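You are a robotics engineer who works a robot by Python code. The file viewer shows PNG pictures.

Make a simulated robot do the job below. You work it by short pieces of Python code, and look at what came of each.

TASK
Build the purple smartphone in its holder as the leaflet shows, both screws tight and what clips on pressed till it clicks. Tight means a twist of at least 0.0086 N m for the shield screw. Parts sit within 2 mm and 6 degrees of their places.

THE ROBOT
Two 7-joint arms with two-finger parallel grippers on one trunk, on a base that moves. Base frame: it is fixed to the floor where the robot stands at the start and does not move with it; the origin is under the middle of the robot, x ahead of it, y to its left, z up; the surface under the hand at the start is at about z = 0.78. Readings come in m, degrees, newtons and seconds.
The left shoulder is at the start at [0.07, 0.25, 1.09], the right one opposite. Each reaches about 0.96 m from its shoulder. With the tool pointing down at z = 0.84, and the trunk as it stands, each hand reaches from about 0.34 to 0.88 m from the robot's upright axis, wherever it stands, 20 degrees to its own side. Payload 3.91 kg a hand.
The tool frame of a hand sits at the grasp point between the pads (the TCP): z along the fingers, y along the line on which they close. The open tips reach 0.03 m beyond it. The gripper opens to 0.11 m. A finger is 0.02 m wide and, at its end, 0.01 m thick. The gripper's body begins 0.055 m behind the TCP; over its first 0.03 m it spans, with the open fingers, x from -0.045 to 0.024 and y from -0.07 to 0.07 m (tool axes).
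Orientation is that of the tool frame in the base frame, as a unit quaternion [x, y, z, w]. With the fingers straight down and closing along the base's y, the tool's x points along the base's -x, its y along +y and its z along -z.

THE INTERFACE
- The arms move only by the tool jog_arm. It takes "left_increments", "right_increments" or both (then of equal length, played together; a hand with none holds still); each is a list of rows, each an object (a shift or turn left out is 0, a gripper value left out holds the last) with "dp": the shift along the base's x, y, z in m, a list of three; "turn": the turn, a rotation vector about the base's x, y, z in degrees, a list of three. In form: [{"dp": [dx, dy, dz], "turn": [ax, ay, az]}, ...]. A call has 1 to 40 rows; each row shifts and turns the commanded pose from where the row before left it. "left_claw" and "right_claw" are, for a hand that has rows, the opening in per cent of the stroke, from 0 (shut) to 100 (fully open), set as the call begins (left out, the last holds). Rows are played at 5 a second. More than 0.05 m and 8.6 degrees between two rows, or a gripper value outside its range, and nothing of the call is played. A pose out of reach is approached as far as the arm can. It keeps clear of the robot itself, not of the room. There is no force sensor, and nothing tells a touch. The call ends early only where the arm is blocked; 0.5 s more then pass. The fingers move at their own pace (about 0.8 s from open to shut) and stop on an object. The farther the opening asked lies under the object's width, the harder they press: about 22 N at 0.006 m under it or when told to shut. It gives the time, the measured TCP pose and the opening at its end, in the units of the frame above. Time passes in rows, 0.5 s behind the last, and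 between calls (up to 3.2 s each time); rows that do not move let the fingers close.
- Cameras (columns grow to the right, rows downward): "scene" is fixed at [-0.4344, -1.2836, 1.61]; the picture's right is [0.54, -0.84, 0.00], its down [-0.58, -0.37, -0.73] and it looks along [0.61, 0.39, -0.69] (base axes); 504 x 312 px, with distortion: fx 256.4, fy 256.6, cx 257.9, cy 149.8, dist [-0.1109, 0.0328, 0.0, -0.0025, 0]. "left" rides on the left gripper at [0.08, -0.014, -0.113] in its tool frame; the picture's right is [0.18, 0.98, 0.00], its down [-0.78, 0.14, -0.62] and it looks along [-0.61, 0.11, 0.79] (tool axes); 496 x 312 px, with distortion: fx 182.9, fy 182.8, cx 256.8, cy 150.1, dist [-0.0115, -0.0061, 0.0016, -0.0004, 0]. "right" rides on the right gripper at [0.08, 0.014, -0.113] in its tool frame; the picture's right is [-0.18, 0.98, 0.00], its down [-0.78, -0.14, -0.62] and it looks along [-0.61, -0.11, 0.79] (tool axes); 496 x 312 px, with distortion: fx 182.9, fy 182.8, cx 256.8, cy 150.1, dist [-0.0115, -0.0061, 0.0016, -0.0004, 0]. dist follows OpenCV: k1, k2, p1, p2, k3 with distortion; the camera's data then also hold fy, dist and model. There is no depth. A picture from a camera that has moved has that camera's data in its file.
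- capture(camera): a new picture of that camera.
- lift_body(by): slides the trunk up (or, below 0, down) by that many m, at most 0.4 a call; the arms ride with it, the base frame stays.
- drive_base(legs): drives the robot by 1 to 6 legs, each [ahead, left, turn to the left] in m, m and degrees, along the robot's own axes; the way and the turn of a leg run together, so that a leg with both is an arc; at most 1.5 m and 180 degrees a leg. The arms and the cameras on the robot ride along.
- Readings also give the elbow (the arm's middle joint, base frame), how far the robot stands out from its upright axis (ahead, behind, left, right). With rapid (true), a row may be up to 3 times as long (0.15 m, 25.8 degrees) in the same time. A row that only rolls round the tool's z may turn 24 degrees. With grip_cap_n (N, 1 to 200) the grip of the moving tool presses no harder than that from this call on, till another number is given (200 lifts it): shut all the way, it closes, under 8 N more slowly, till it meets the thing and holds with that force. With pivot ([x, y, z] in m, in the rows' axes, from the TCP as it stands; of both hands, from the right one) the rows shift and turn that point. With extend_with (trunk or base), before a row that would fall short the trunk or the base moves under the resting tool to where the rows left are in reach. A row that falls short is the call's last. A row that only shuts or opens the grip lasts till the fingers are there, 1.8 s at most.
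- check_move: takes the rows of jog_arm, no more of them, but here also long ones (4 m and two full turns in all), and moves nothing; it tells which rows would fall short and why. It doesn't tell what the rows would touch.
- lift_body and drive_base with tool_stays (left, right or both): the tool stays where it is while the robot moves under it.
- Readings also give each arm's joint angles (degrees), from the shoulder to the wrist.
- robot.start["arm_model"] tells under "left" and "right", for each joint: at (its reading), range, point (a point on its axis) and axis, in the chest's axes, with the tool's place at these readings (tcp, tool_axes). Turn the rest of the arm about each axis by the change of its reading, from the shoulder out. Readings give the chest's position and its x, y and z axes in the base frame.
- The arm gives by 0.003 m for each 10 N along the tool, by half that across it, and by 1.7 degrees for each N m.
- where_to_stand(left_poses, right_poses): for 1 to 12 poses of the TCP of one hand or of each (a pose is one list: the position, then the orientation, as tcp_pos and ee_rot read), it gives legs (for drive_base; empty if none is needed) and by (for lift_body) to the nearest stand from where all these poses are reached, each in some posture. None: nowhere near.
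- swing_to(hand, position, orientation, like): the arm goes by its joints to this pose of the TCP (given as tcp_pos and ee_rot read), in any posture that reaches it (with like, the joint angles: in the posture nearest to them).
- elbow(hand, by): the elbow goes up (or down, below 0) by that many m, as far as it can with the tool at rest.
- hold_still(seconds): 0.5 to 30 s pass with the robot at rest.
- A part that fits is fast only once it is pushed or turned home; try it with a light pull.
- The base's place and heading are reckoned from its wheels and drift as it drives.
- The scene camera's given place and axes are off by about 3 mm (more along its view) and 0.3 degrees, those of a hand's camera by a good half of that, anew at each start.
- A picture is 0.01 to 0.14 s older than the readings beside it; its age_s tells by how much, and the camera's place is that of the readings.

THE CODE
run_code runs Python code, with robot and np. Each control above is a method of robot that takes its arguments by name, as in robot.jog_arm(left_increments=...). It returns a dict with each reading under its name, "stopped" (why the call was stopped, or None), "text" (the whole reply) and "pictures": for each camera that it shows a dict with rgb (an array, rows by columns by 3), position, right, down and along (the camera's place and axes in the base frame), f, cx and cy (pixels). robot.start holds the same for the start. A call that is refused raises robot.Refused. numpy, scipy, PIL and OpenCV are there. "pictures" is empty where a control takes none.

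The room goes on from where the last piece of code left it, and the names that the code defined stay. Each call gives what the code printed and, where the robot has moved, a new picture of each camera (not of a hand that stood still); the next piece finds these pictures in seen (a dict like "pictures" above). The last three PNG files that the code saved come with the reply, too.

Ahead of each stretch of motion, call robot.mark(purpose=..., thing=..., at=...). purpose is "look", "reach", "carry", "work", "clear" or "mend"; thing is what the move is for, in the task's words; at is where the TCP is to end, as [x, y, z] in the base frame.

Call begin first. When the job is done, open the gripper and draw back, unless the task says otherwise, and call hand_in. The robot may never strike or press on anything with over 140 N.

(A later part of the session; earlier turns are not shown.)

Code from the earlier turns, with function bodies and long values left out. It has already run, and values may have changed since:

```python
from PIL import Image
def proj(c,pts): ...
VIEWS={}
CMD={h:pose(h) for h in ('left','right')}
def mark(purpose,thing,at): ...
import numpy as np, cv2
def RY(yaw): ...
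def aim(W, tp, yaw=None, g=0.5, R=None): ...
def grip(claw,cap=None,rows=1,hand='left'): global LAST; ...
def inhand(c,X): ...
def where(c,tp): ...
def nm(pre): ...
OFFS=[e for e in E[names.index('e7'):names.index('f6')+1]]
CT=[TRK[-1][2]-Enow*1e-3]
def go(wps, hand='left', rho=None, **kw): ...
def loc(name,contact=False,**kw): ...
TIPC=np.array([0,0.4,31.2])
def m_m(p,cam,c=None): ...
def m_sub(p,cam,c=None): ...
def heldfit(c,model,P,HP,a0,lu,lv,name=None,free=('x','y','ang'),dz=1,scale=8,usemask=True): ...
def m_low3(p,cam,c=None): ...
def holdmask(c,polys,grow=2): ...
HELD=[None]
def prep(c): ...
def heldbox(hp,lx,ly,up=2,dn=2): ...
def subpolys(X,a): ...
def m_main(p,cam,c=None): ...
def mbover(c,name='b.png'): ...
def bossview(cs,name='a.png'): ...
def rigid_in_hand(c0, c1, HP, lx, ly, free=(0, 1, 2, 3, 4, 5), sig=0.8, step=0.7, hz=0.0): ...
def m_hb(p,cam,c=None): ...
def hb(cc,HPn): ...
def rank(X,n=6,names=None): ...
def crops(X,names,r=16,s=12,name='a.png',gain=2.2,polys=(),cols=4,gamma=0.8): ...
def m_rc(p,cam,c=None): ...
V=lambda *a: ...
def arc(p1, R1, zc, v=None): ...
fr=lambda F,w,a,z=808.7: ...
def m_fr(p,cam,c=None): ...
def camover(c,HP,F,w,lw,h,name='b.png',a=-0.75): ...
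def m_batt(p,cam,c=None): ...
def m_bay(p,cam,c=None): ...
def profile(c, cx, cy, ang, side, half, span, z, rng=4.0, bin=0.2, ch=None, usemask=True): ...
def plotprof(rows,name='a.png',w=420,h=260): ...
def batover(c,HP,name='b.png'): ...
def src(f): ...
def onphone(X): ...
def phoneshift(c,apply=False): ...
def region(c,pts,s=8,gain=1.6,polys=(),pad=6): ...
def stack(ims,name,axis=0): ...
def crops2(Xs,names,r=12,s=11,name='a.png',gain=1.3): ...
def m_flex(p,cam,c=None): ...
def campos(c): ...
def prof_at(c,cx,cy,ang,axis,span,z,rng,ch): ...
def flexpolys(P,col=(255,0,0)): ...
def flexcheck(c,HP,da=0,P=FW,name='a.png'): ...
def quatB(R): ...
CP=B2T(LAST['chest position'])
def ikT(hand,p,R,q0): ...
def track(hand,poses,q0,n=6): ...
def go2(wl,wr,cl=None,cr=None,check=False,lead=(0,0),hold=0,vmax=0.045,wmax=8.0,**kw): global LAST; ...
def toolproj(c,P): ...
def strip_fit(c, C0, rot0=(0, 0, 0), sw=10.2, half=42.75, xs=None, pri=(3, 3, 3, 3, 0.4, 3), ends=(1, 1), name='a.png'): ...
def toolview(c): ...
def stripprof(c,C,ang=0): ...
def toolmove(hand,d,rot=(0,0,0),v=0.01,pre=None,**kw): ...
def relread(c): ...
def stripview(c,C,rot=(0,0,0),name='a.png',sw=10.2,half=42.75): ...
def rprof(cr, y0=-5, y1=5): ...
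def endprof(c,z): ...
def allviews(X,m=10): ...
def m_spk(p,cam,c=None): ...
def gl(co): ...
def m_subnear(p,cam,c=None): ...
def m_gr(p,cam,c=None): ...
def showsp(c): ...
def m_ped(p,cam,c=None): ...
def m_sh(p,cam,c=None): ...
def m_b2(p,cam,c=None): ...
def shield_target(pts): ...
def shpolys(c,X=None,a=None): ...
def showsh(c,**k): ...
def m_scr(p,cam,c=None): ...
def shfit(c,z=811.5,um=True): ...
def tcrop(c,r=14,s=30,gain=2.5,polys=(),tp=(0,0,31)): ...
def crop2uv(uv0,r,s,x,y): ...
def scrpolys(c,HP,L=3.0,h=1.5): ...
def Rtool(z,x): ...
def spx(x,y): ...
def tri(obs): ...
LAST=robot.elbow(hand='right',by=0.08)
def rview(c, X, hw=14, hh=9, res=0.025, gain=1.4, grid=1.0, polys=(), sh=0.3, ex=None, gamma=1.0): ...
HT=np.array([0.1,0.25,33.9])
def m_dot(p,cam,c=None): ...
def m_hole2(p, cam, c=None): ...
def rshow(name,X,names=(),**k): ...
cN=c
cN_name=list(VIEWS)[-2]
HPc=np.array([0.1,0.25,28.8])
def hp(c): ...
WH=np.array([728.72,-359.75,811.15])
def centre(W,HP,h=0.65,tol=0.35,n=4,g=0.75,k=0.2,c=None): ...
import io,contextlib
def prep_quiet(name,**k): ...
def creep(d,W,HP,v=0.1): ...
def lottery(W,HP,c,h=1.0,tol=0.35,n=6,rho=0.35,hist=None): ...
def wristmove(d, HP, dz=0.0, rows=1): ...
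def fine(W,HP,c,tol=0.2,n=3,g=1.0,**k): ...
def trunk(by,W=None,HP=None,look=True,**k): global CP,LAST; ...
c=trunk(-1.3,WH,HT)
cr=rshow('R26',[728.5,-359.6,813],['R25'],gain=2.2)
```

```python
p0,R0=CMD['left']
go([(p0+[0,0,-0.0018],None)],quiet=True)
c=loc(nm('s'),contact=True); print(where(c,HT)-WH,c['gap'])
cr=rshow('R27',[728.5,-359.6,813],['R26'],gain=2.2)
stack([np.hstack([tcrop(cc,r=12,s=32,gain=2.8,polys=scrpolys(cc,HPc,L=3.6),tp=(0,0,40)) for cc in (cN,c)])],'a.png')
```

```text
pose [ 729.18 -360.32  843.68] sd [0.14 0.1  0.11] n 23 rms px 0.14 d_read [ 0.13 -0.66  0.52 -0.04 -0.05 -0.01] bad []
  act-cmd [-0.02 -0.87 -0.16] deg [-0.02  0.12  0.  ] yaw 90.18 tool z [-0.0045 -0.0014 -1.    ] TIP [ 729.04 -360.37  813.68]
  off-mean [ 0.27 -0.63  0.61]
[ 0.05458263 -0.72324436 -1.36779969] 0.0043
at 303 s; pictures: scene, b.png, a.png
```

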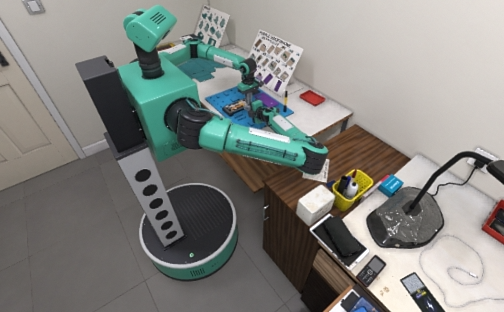

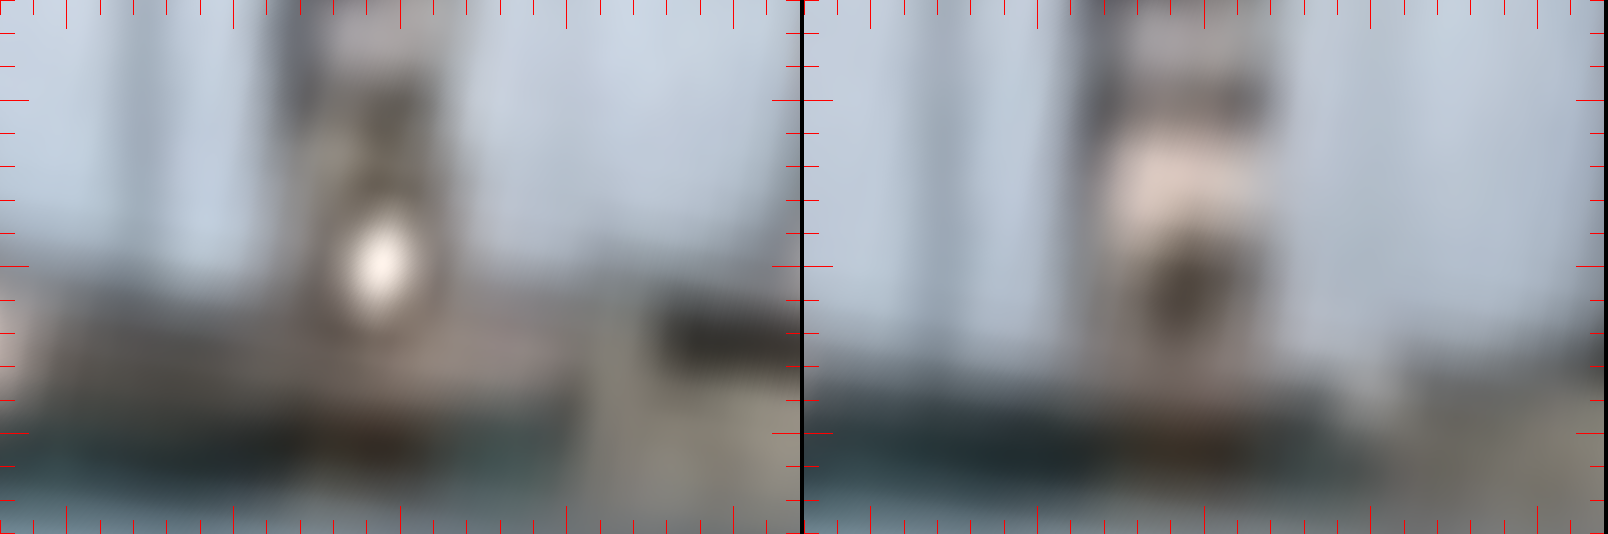

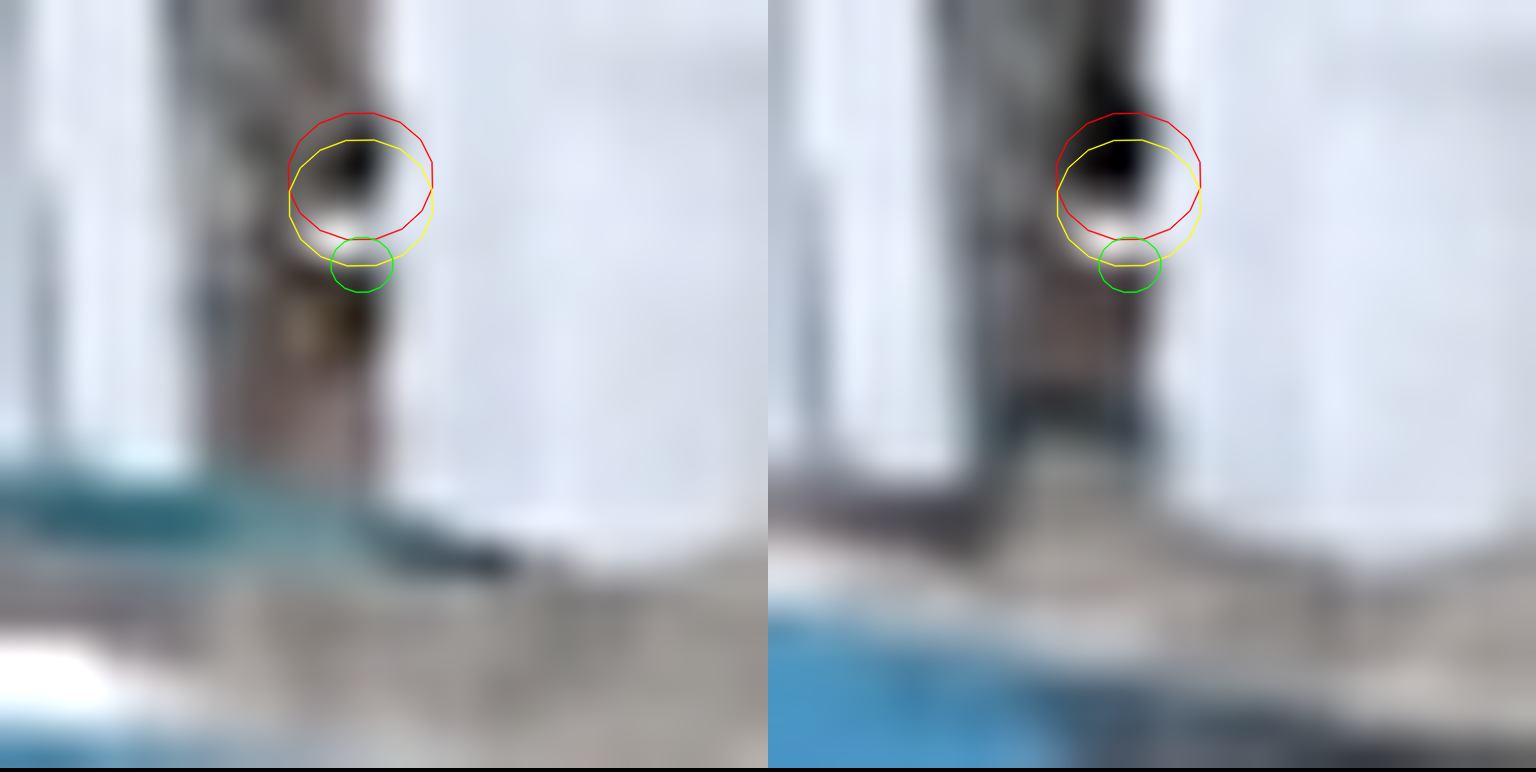

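```python
c_in=c
p0,R0=CMD['left']
go([(p0+[0,0.0006,-0.0007],None)],quiet=True)
c=loc(nm('s'),contact=True); print(where(c,HT)-WH,c['gap'], 'tips',where(c,TIPC)[2])
cr=rshow('R28',[728.5,-359.6,813],['R27'],gain=2.2)
stack([np.hstack([tcrop(cc,r=12,s=32,gain=2.8,polys=scrpolys(cc,HPc,L=3.6),tp=(0,0,40)) for cc in (c_in,c)])],'a.png')
```

```text
pose [ 729.17 -360.14  842.96] sd [0.13 0.09 0.1 ] n 24 rms px 0.15 d_read [-0.08 -0.66  0.27 -0.02 -0.02 -0.01] bad []
  act-cmd [-0.01 -0.41 -0.02] deg [ 0.01 -0.08 -0.01] yaw 90.17 tool z [-0.0031 -0.0013 -1.    ] TIP [ 729.07 -360.18  812.96]
  off-mean [ 0.26 -1.04  0.59]
[ 0.09300584 -0.53218475 -2.08574062] 0.0043 tips 811.7645876035374
at 304 s; pictures: scene, b.png, a.png
```

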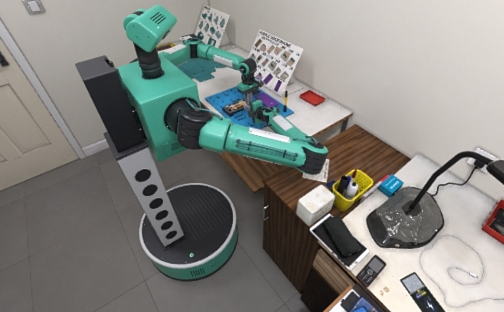

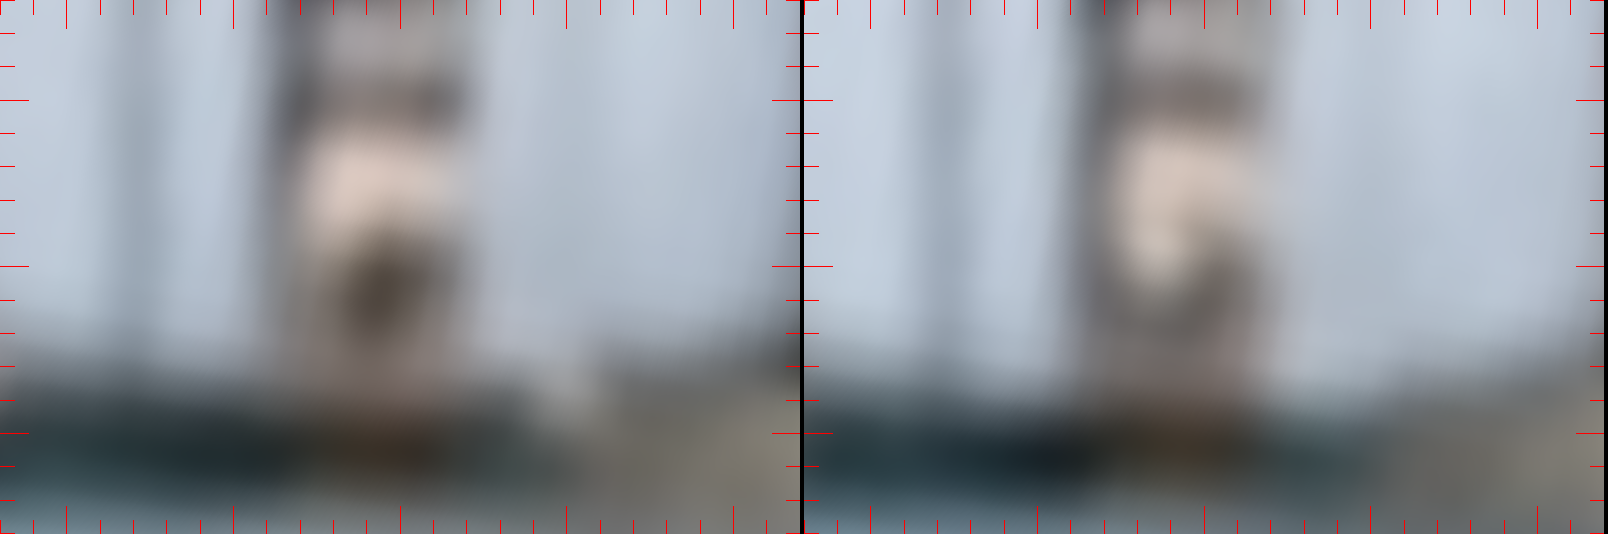

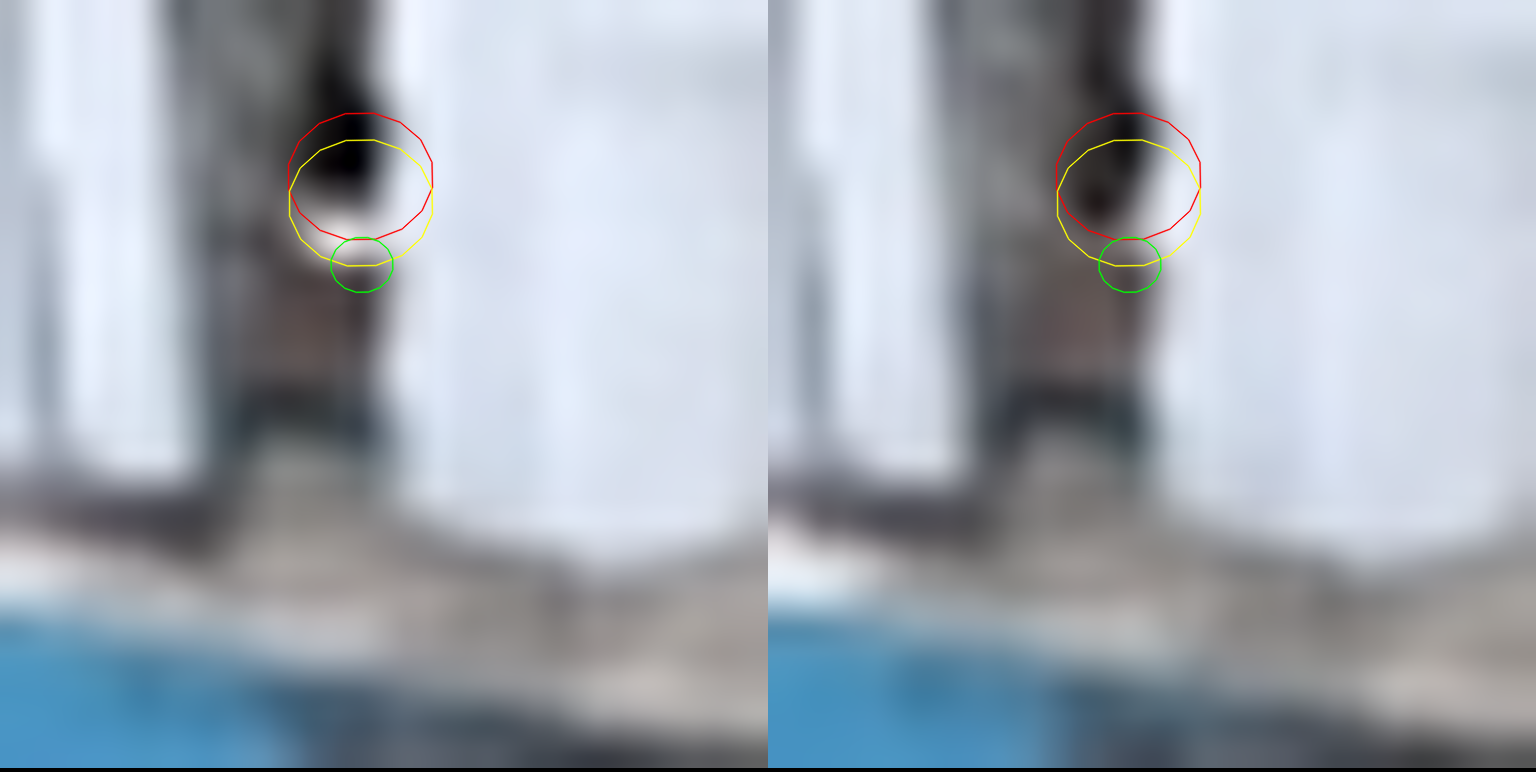

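```python
p0,R0=CMD['left']
mark('clear','screw',p0+[0,0,0.022])
grip(9,200); HELD[0]=None
c_a=prep_quiet('se2')
go([(p0+[0,0,0.006],None,0.004),(p0+[0,0,0.024],None,0.012)],quiet=True)
c=loc('se3',ba=1,n=12)
cr=rshow('R29',[728.5,-359.6,813],['R23'],gain=1.5)
crops([728.7,-359.75,813],['se2','se3','se1'],r=9,s=34,name='a.png',gain=1.7,gamma=0.9)
```

```text
t=304.2 gap 0.0103 None
pose [ 729.3  -359.31  867.58] sd [0.2  0.16 0.2 ] n 24 rms px 0.06 d_read [ 0.24 -0.21 -0.27  0.   -0.01  0.02] bad []
  act-cmd [0.13 0.83 0.62] deg [ 0.03 -0.12  0.04] yaw 90.23 tool z [-0.003  -0.0006 -1.    ] TIP [ 729.21 -359.33  837.58]
  off-mean [ 0.05 -0.47  1.23]
at 305 s; pictures: scene, left, b.png, a.png
```

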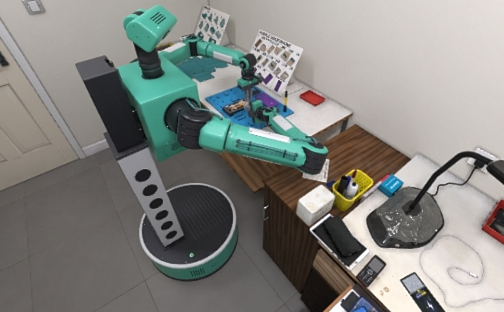

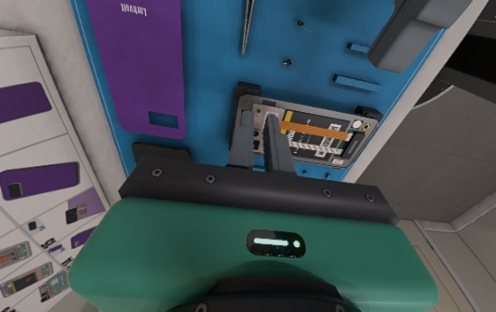

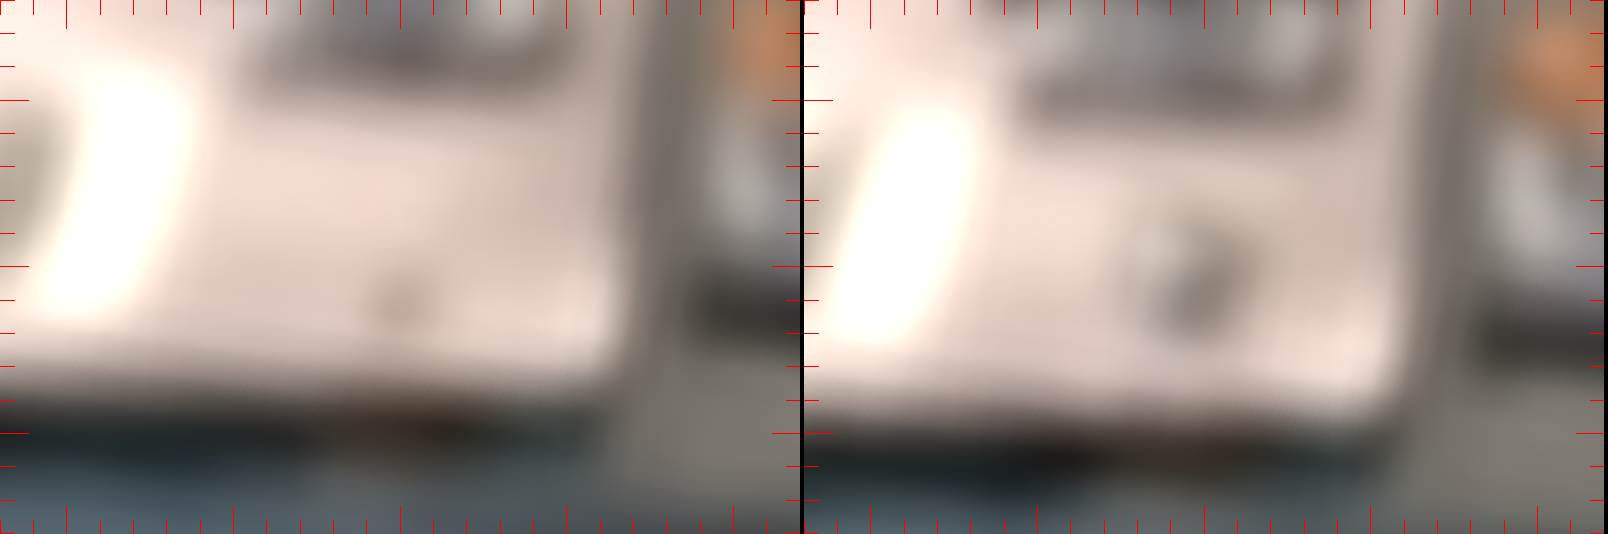

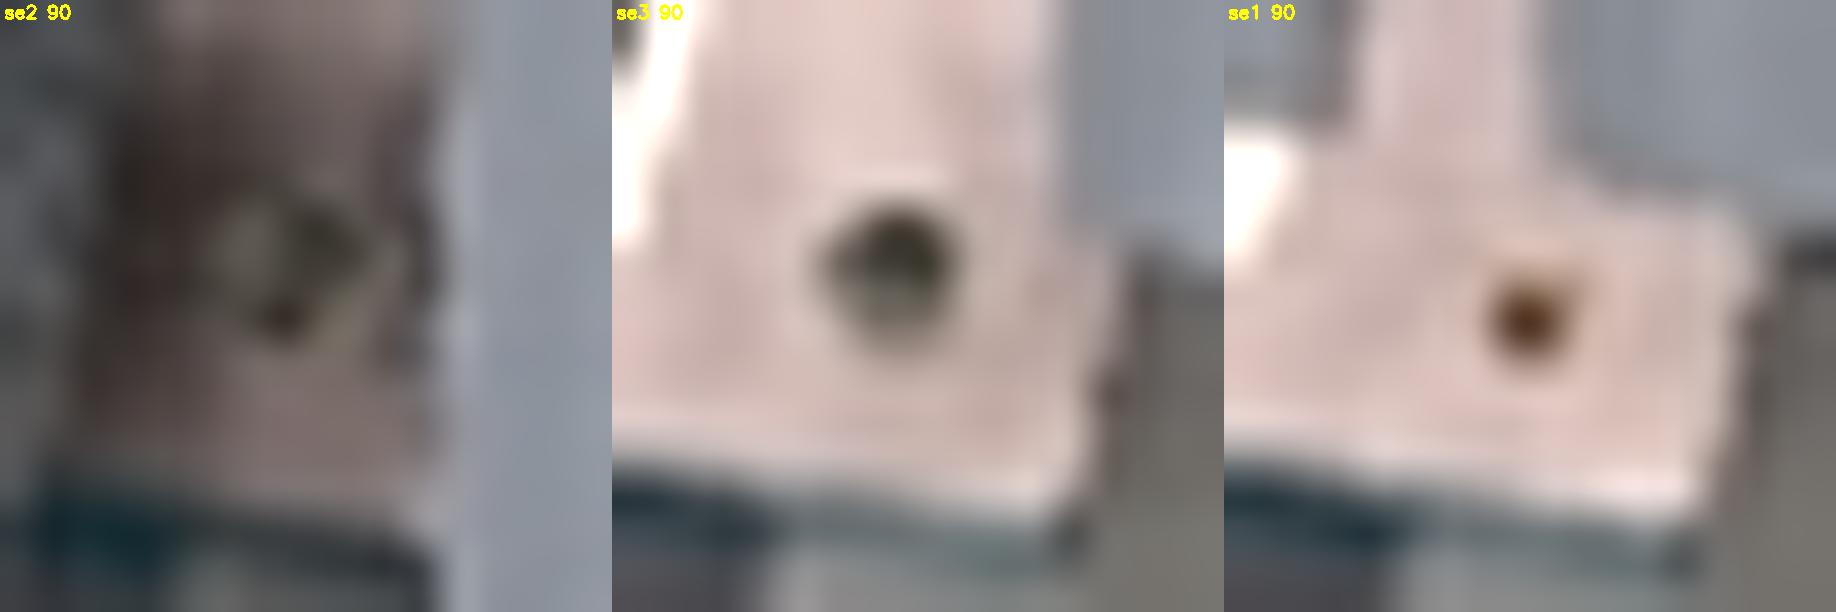

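```python
rk=[k for _,k,_ in rank([710.7,-402,789],40,names=list(VIEWS)[list(VIEWS).index('sc4'):])]; print(rk)
def cyl3(P0,s,r,n=16):
    s=np.array(s,float)/np.linalg.norm(s); a=np.cross(s,[0,0,1.0]); a=a/np.linalg.norm(a) if np.linalg.norm(a)>1e-6 else np.array([1.,0,0]); b=np.cross(s,a); t=np.arange(n)*2*np.pi/n
    return np.array(P0)+r*(np.cos(t)[:,None]*a+np.sin(t)[:,None]*b)
def lying(x,y,az,inc,z0=787.3):
    s=np.array([np.cos(np.radians(az))*np.cos(np.radians(inc)),np.sin(np.radians(az))*np.cos(np.radians(inc)),-np.sin(np.radians(inc))]); B=np.array([x,y,z0+2.15*np.cos(np.radians(inc))])
    return B,s
def lypolys(x,y,az,inc,z0=787.3):
    B,s=lying(x,y,az,inc,z0); return [(cyl3(B,s,2.15),(255,255,0)),(cyl3(B-1.45*s,s,2.15),(255,0,0)),(cyl3(B+3.6*s,s,0.82),(0,255,0))]
names=['sc5','sd1','sd2','se1',cN_name,'se2','se3','sc4']
crops([709.7,-403,790],names,r=10,s=22,name='a.png',gain=1.7,gamma=0.9)
crops([709.7,-403,790],names,r=10,s=22,name='b.png',gain=1.7,gamma=0.9,polys=lypolys(710.6,-402.8,105,20))
```

```text
['sc5', 's_115', 'se2', 's_99', 's_104', 's_114', 's_111', 's_100', 't_113', 's_105', 's_106', 's_107', 's_108', 's_102', 's_103', 's_101', 's_109', 's_98', 's_110', 's_112', 'd_97', 'se1', 'se3', 'sc4', 'sd3']
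at 305 s; pictures: a.png, b.png
```

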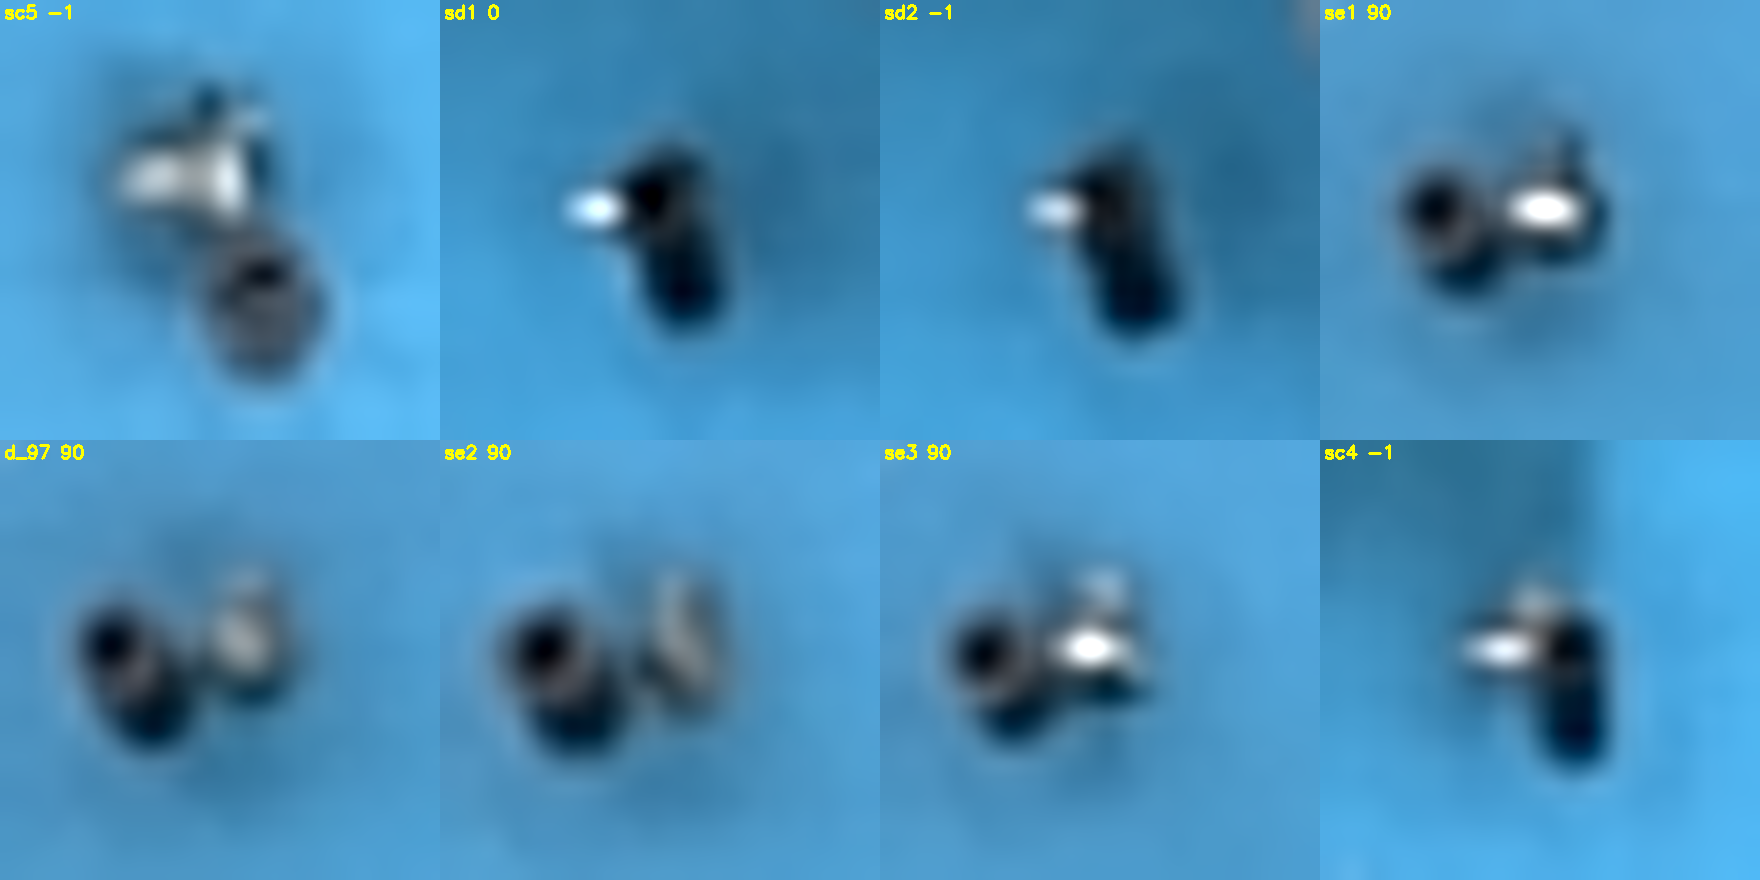

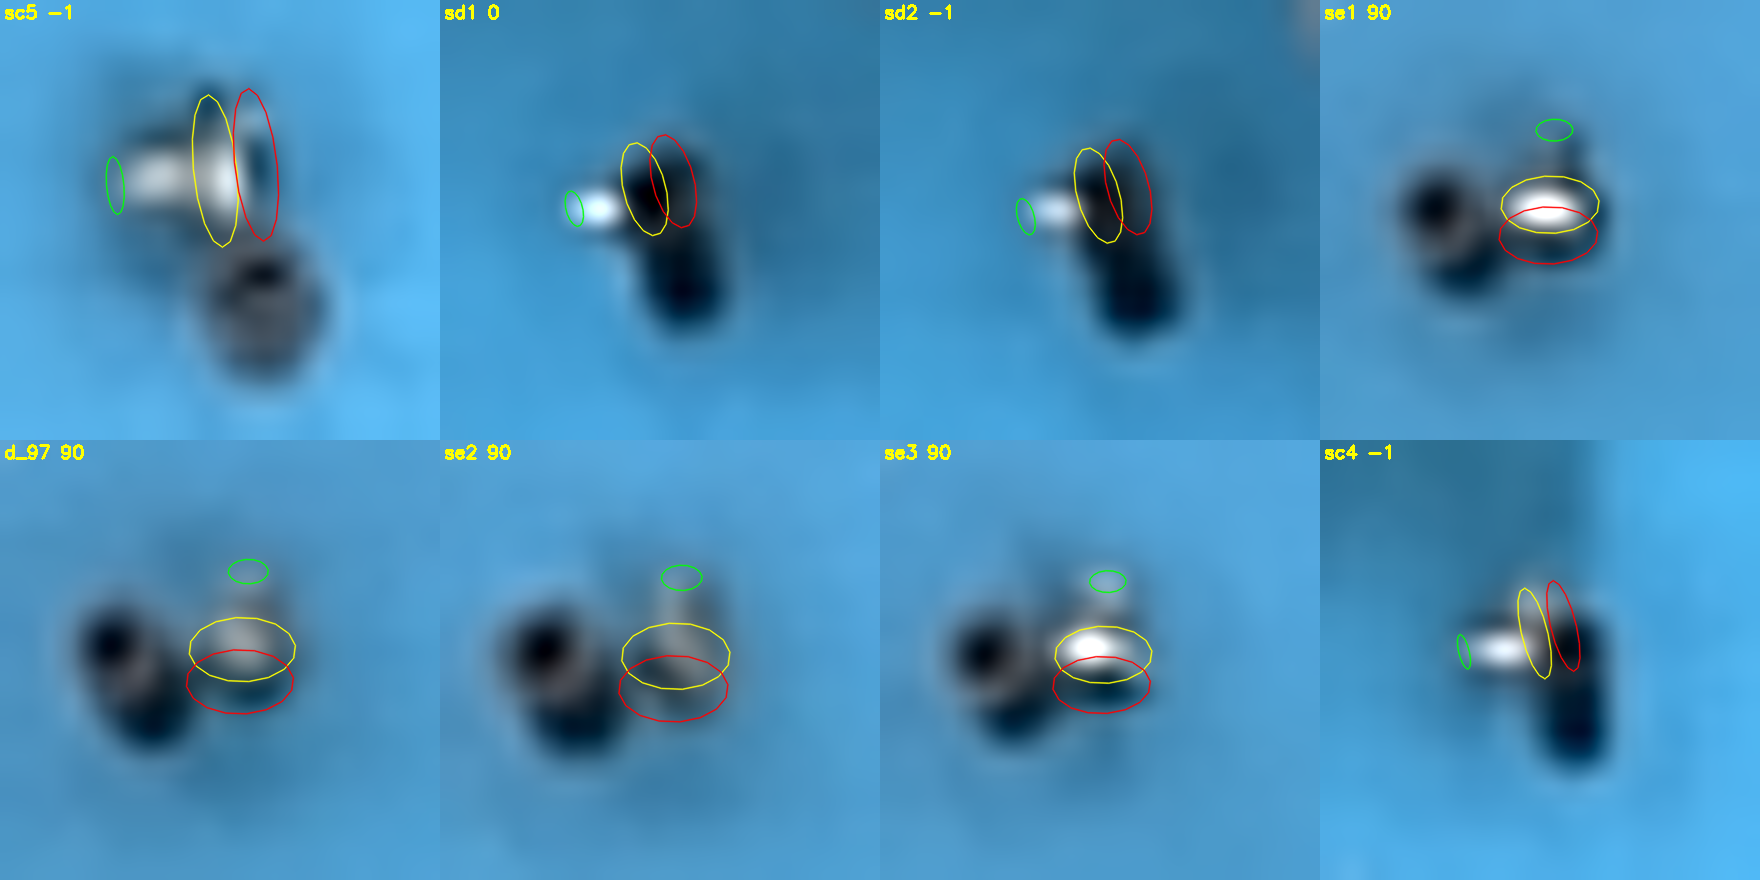

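```python
def topdown(c,u0,u1,v0,v1,z,res=0.25,gain=1.4):
    us=np.arange(u1,u0,-res); vs_=np.arange(v1,v0,-res); Vv,U=np.meshgrid(vs_,us)
    uv=proj(c,np.c_[U.ravel(),Vv.ravel(),np.full(U.size,z)]*1e-3).reshape(*U.shape,2).astype(np.float32)
    im=np.clip(cv2.remap(c['f32'],uv[...,0],uv[...,1],cv2.INTER_CUBIC)*gain,0,255).astype(np.uint8).copy()
    for u in range(int(np.ceil(u0/20)*20),int(u1),20): y=int((u1-u)/res); cv2.line(im,(0,y),(12,y),(255,0,0),1); cv2.putText(im,str(u),(14,y+4),0,0.4,(255,0,0),1)
    for v in range(int(np.ceil(v0/20)*20),int(v1),20): x=int((v1-v)/res); cv2.line(im,(x,0),(x,12),(255,0,0),1); cv2.putText(im,str(v),(x-14,24),0,0.4,(255,0,0),1)
    return im
stack([topdown(VIEWS['sh4'],560,790,-560,-100,794.8)],'a.png')
q0=np.array(LAST['left_joint angles'])
def Rlow(az,el):
    z=np.array([np.cos(np.radians(az))*np.cos(np.radians(el)),np.sin(np.radians(az))*np.cos(np.radians(el)),-np.sin(np.radians(el))]); return Rtool(z,[0,0,1])
for P_ in ([712,-250,797],[700,-170,797],[643,-495,797]):
    for az in (0,-30,-60,-90):
        Rl=Rlow(az,25); p=(np.array(P_)-Rl@[-8,0,30])*1e-3
        print(P_,az,end=' '); 
        with contextlib.redirect_stdout(io.StringIO()) as f: track('left',[CMD['left'],(np.r_[p[:2],0.87],RY(az+180)),(p,Rl)],q0,n=10)
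        print(f.getvalue().splitlines()[-1])
```

```text
[712, -250, 797] 0 left [ 0.688 -0.25   0.817] q [ 109.   26. -147.  135. -164.   86.  138.] err 15.1 9.7 elbow [ 0.6  -0.04  1.19] wrist [ 0.53 -0.29  0.92]
[712, -250, 797] -30 left [ 0.691 -0.238  0.817] q [  11.   61.  -37.  132. -164.   35.   42.] err 0.0 0.0 elbow [0.31 0.13 0.89] wrist [ 0.54 -0.15  0.9 ]
[712, -250, 797] -60 left [ 0.7   -0.229  0.817] q [ 47.  73. -72. 118. -64.  16. -54.] err 0.0 0.0 elbow [0.36 0.17 1.  ] wrist [ 0.61 -0.08  0.9 ]
[712, -250, 797] -90 left [ 0.712 -0.226  0.817] q [ 52.  64. -70. 101. -41.  53. -86.] err 0.0 0.0 elbow [0.41 0.14 0.98] wrist [ 0.71 -0.05  0.9 ]
[700, -170, 797] 0 left [ 0.676 -0.17   0.817] q [  -5.  -23.   22.  137. -164.   67.  -35.] err 1.6 1.2 elbow [ 0.24 -0.36  0.72] wrist [ 0.5  -0.17  0.89]
[700, -170, 797] -30 left [ 0.679 -0.158  0.817] q [  -3.   75.  -26.  130. -164.   20.   49.] err 0.0 0.0 elbow [0.26 0.17 0.98] wrist [ 0.53 -0.07  0.9 ]
[700, -170, 797] -60 left [ 0.688 -0.149  0.817] q [ 49.  81. -76. 114. -30.  23. -88.] err 0.0 0.0 elbow [0.31 0.18 1.04] wrist [ 0.6 -0.   0.9]
[700, -170, 797] -90 left [ 0.7   -0.146  0.817] q [ 57.  71. -78.  97. -32.  59. -97.] err 0.0 0.0 elbow [0.38 0.16 1.01] wrist [0.7  0.03 0.9 ]
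[643, -495, 797] 0 left [ 0.619 -0.495  0.817] q [  84.    1. -121.  124. -163.  112.  129.] err 0.0 0.0 elbow [ 0.65 -0.22  1.04] wrist [ 0.45 -0.5   0.9 ]
[643, -495, 797] -30 left [ 0.622 -0.483  0.817] q [ 117.  -19. -147.  132. -164.   81.  159.] err 10.1 5.8 elbow [ 0.59 -0.35  1.25] wrist [ 0.46 -0.42  0.91]
[643, -495, 797] -60 left [ 0.631 -0.474  0.817] q [  49.   42.  -82.  129. -164.   37.   43.] err 0.0 0.0 elbow [0.49 0.04 0.89] wrist [ 0.54 -0.33  0.9 ]
[643, -495, 797] -90 left [ 0.643 -0.471  0.817] q [ 51.  42. -74. 116. -85.  33. -40.] err 0.0 0.0 elbow [0.5  0.04 0.9 ] wrist [ 0.64 -0.3   0.9 ]
at 305 s; pictures: a.png
```

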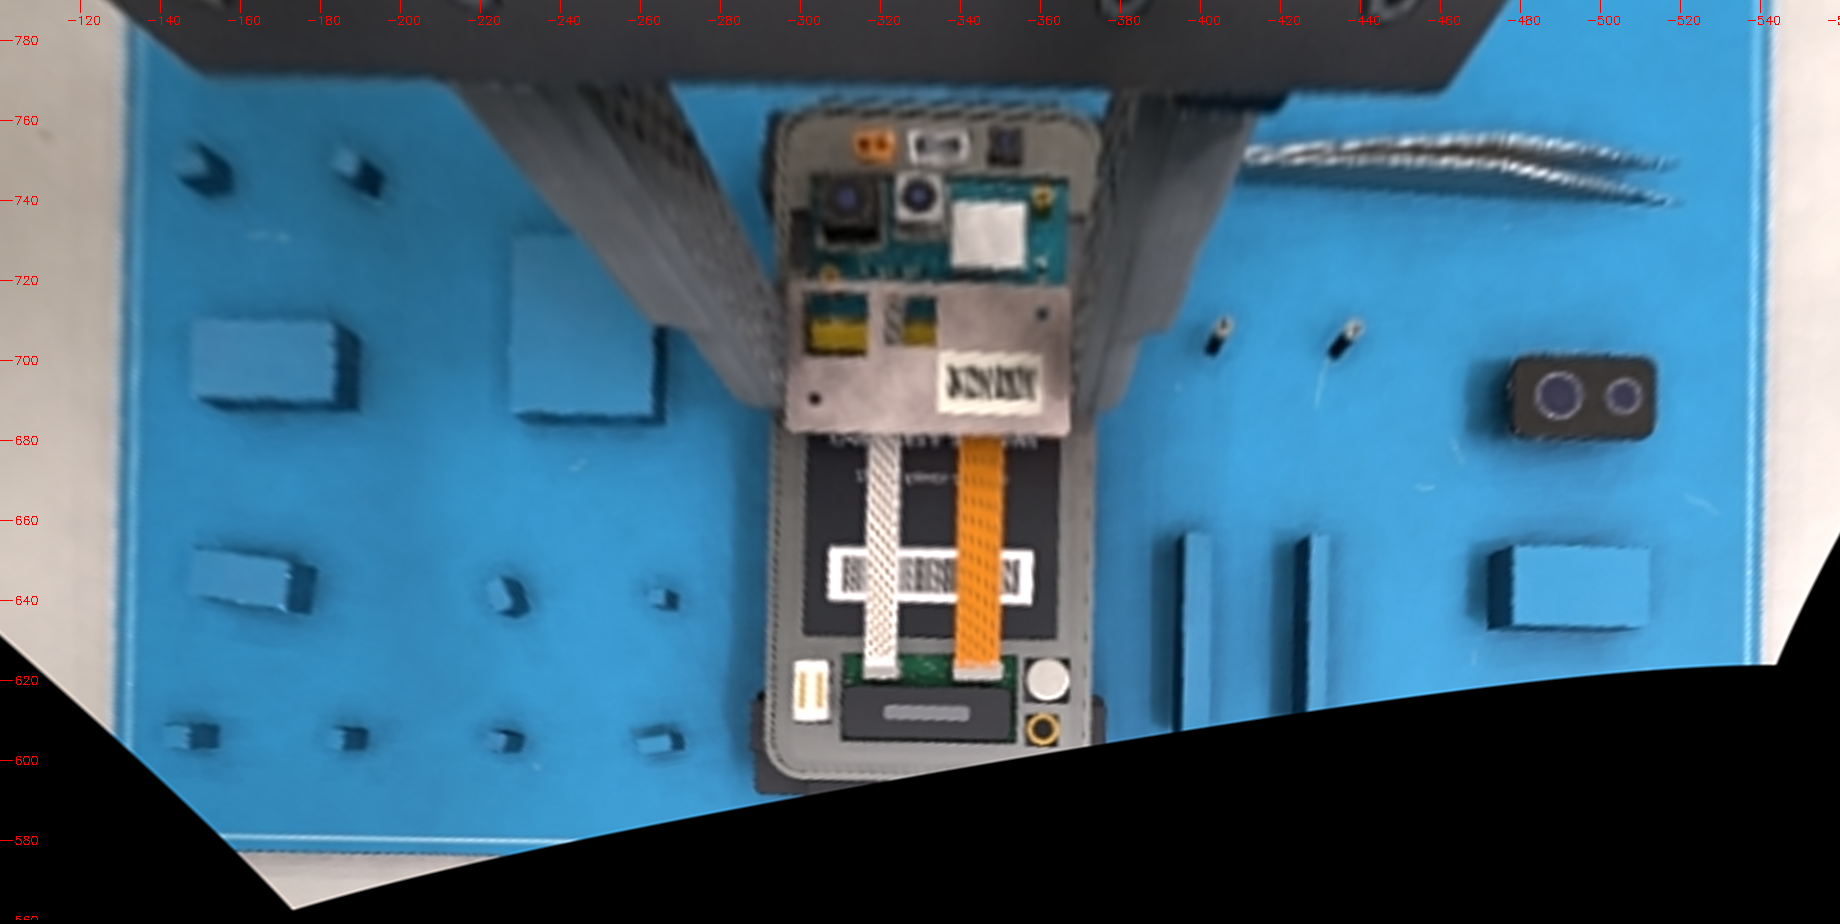

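```python
A_=(np.array([0.708,-0.394,0.819]),RY(105))
print('via +');qq=track('left',[CMD['left'],A_,(np.array([0.70,-0.30,0.86]),RY(185)),(np.array([0.70,-0.174,0.827]),RY(265))],q0,n=10)
Rl=Rlow(-95,23); pl_=(np.array([700,-166,797])-Rl@[-8,0,30])*1e-3
track('left',[(np.array([0.70,-0.174,0.827]),RY(265)),(np.array([0.70,-0.17,0.86]),RY(175)),(np.array([0.70,-0.16,0.86]),RY(85)),(pl_,Rl)],qq,n=10)
print('via -');qq=track('left',[CMD['left'],A_,(np.array([0.70,-0.30,0.86]),RY(20)),(np.array([0.70,-0.174,0.827]),RY(-70))],q0,n=10)
cL=VIEWS['L0']; Image.fromarray(cv2.resize(np.clip(cL['rgb']*1.3,0,255).astype(np.uint8),None,fx=3,fy=3,interpolation=cv2.INTER_CUBIC)).save('a.png')
stack([topdown(VIEWS['L0'],450,950,-250,350,780,res=0.5)],'b.png')
```

```text
via +
left [ 0.708 -0.394  0.819] q [ 81.  28. -92. 106. -99.  86.   3.] err 0.0 0.0 elbow [ 0.61 -0.04  1.04] wrist [ 0.71 -0.39  1.01]
left [ 0.7  -0.3   0.86] q [ 82.  42. -86. 113. -96.  91.  76.] err 0.0 0.0 elbow [0.56 0.04 1.05] wrist [ 0.7  -0.3   1.05]
left [ 0.7   -0.174  0.827] q [ 76.  58. -85. 114. -99.  87. 140.] err 0.0 0.0 elbow [0.47 0.12 1.04] wrist [ 0.7  -0.17  1.02]
left [ 0.7  -0.17  0.86] q [ 81.  59. -86. 114. -95.  89.  50.] err 0.0 0.0 elbow [0.47 0.12 1.06] wrist [ 0.7  -0.17  1.05]
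left [ 0.7  -0.16  0.86] q [ 83.  60. -87. 114. -95.  88. -41.] err 0.0 0.0 elbow [0.47 0.13 1.06] wrist [ 0.7  -0.16  1.05]
left [ 0.702 -0.142  0.816] q [ 55.  69. -74.  93. -32.  67. -99.] err 0.0 0.0 elbow [0.39 0.16 1.  ] wrist [0.72 0.03 0.89]
via -
left [ 0.708 -0.394  0.819] q [ 81.  28. -92. 106. -99.  86.   3.] err 0.0 0.0 elbow [ 0.61 -0.04  1.04] wrist [ 0.71 -0.39  1.01]
left [ 0.7  -0.3   0.86] q [ 87.  42. -93. 113. -94.  87. -89.] err 0.0 0.0 elbow [0.56 0.04 1.07] wrist [ 0.7  -0.3   1.05]
left [ 0.7   -0.174  0.827] q [ 123.   41. -147.  121.  -95.   51. -172.] err 17.3 11.3 elbow [0.52 0.05 1.24] wrist [ 0.66 -0.2   1.01]
at 305 s; pictures: a.png, b.png
```

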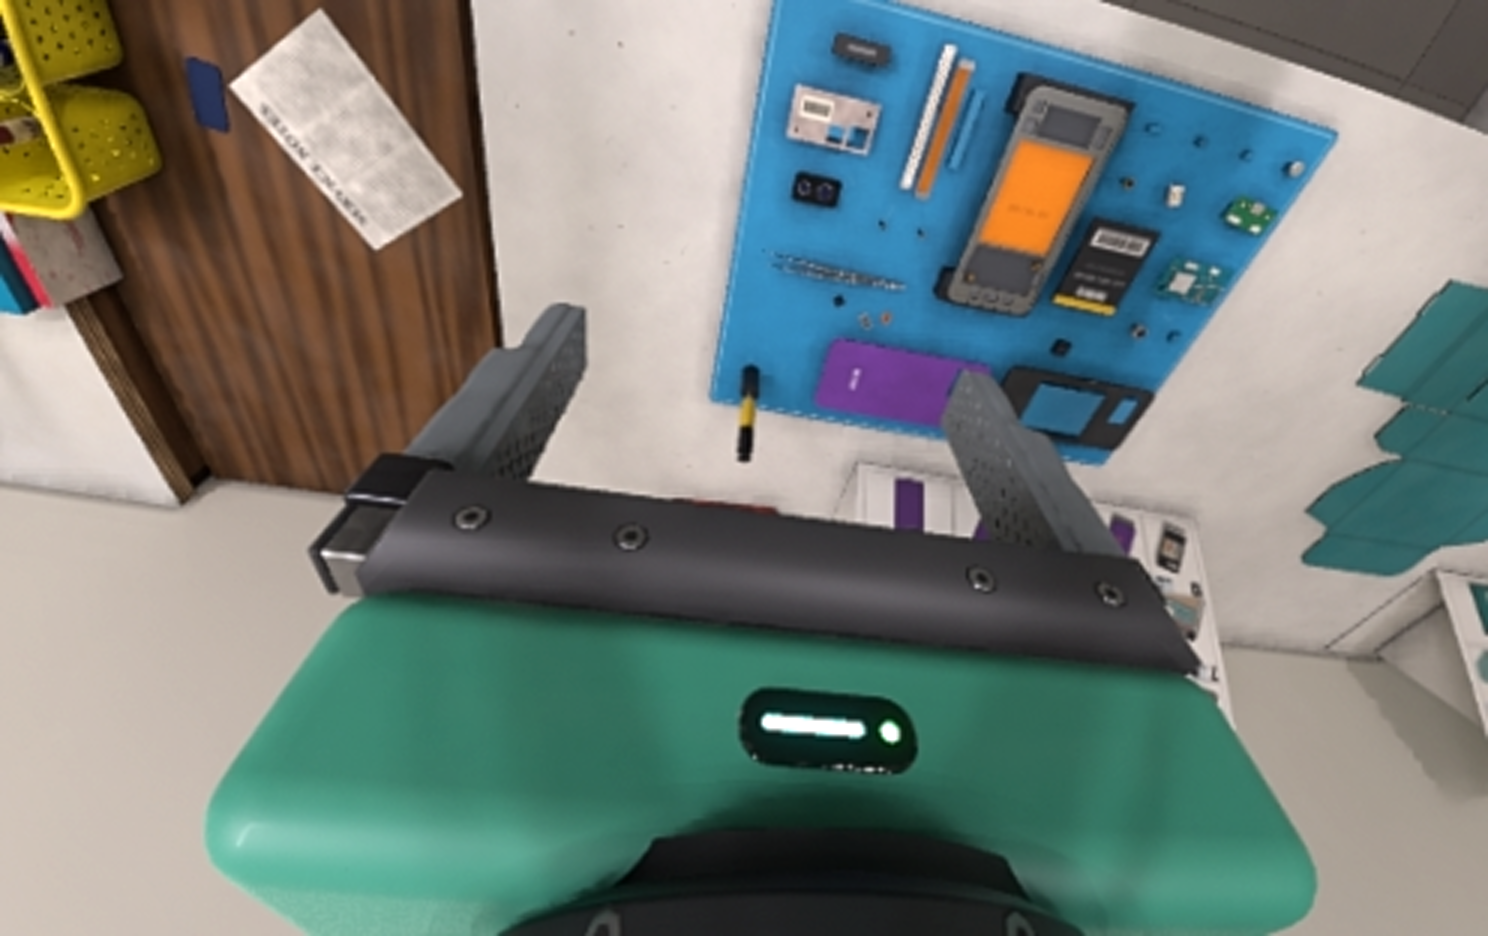

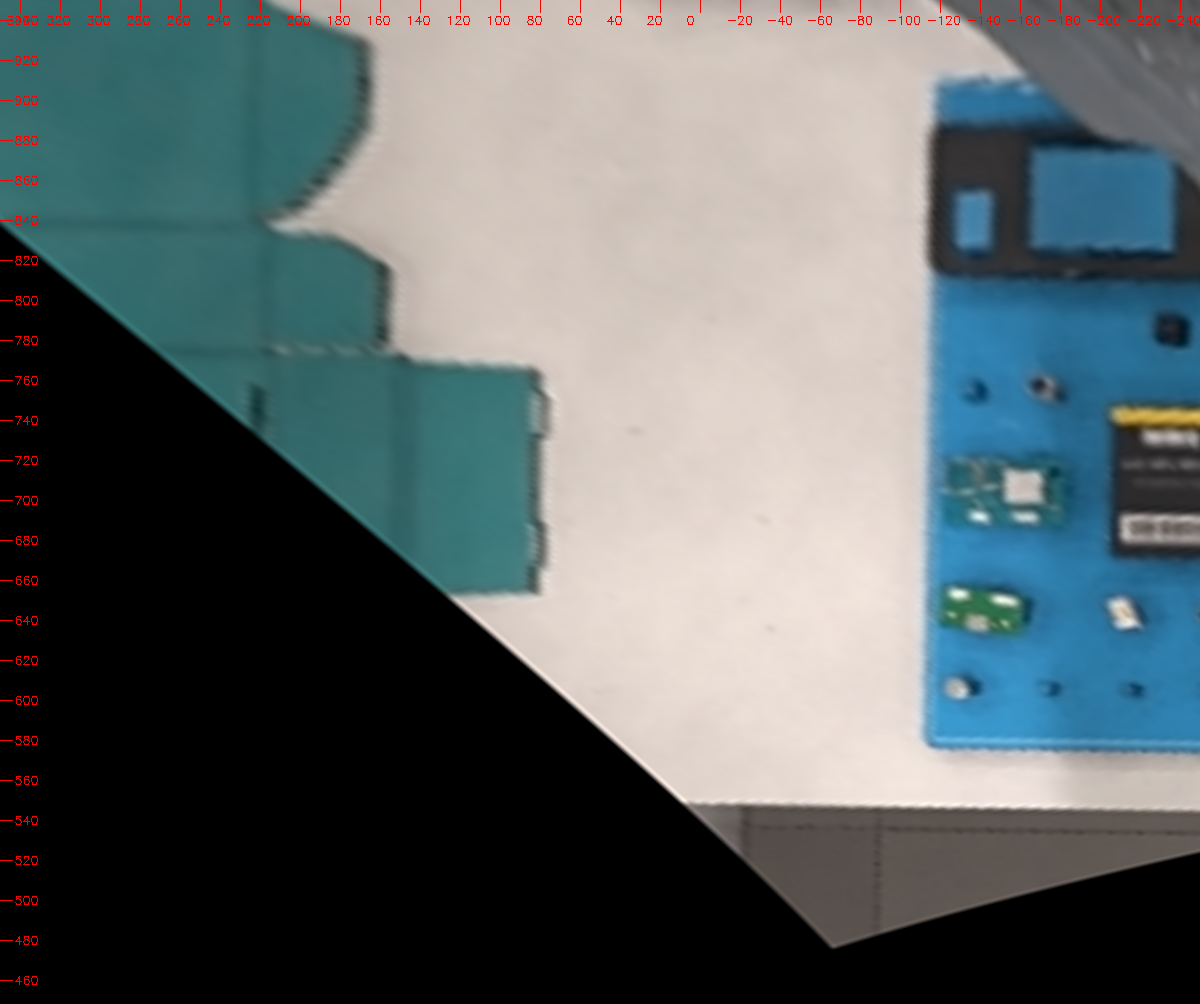

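```python
Bw,sdir=lying(710.6,-402.8,105,20,z0=787.2); av=np.array([np.cos(np.radians(105)),np.sin(np.radians(105)),0])
HB=np.array([11.45,0.25,29.4])
p,R=aim(Bw+av*1.0+[0,0,15],HB,yaw=105)
mark('mend','screw',p-[0,0,0.015])
pr,Rr_=CMD['right']
m=np.median(OFFS[-14:],0); CMD['left']=(CT[0]+m*1e-3,CMD['left'][1])
go2([(np.r_[p[:2],0.853],R,0.012),(p,R,0.007)],[(pr+[0,-0.045,0.004],None,0.02)],cl=6.5,lead=(2,0))
c=loc('rc_1',ba=1,n=8)
crops([710.3,-402,790],['rc_1'],r=16,s=24,name='a.png',gain=2.0,gamma=0.9,polys=lypolys(710.6,-402.8,105,20,787.2))
print(inhand(c,Bw))
```

```text
left t=307.4 p [ 708.7 -391.7  833.2] err [ 1.1 -1.  -0.4] [ 0.15  0.05 -0.35] gap 0.0063 q [83.6, 29.0, -91.9, 107.3, -97.1, 87.0, 3.2] elbow [ 0.61 -0.03  1.05]
right t=307.4 p [ 657.9 -500.4  864.8] err [-0.1  1.9 -1.2] [-0.21  0.1  -0.23] gap 0.0 q [69.5, 51.7, -93.5, 117.3, -33.8, 21.4, 8.2] elbow [ 0.5  -1.01  1.  ]
pose [ 708.46 -391.44  833.55] sd [0.23 0.23 0.31] n 5 rms px 0.31 d_read [-0.24  0.21  0.29  0.01 -0.02  0.05] bad [('ped1', [0.4, -0.8])]
  act-cmd [ 0.84 -0.73 -0.07] deg [ 0.18 -0.02 -0.22] yaw 104.78 tool z [ 0.0004  0.0031 -1.    ] TIP [ 708.47 -391.35  803.55]
  off-mean [ 0.84 -0.73 -0.07]
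[11.65958956  0.88227238 44.29536487]
at 307 s; pictures: scene, right, left, a.png
```

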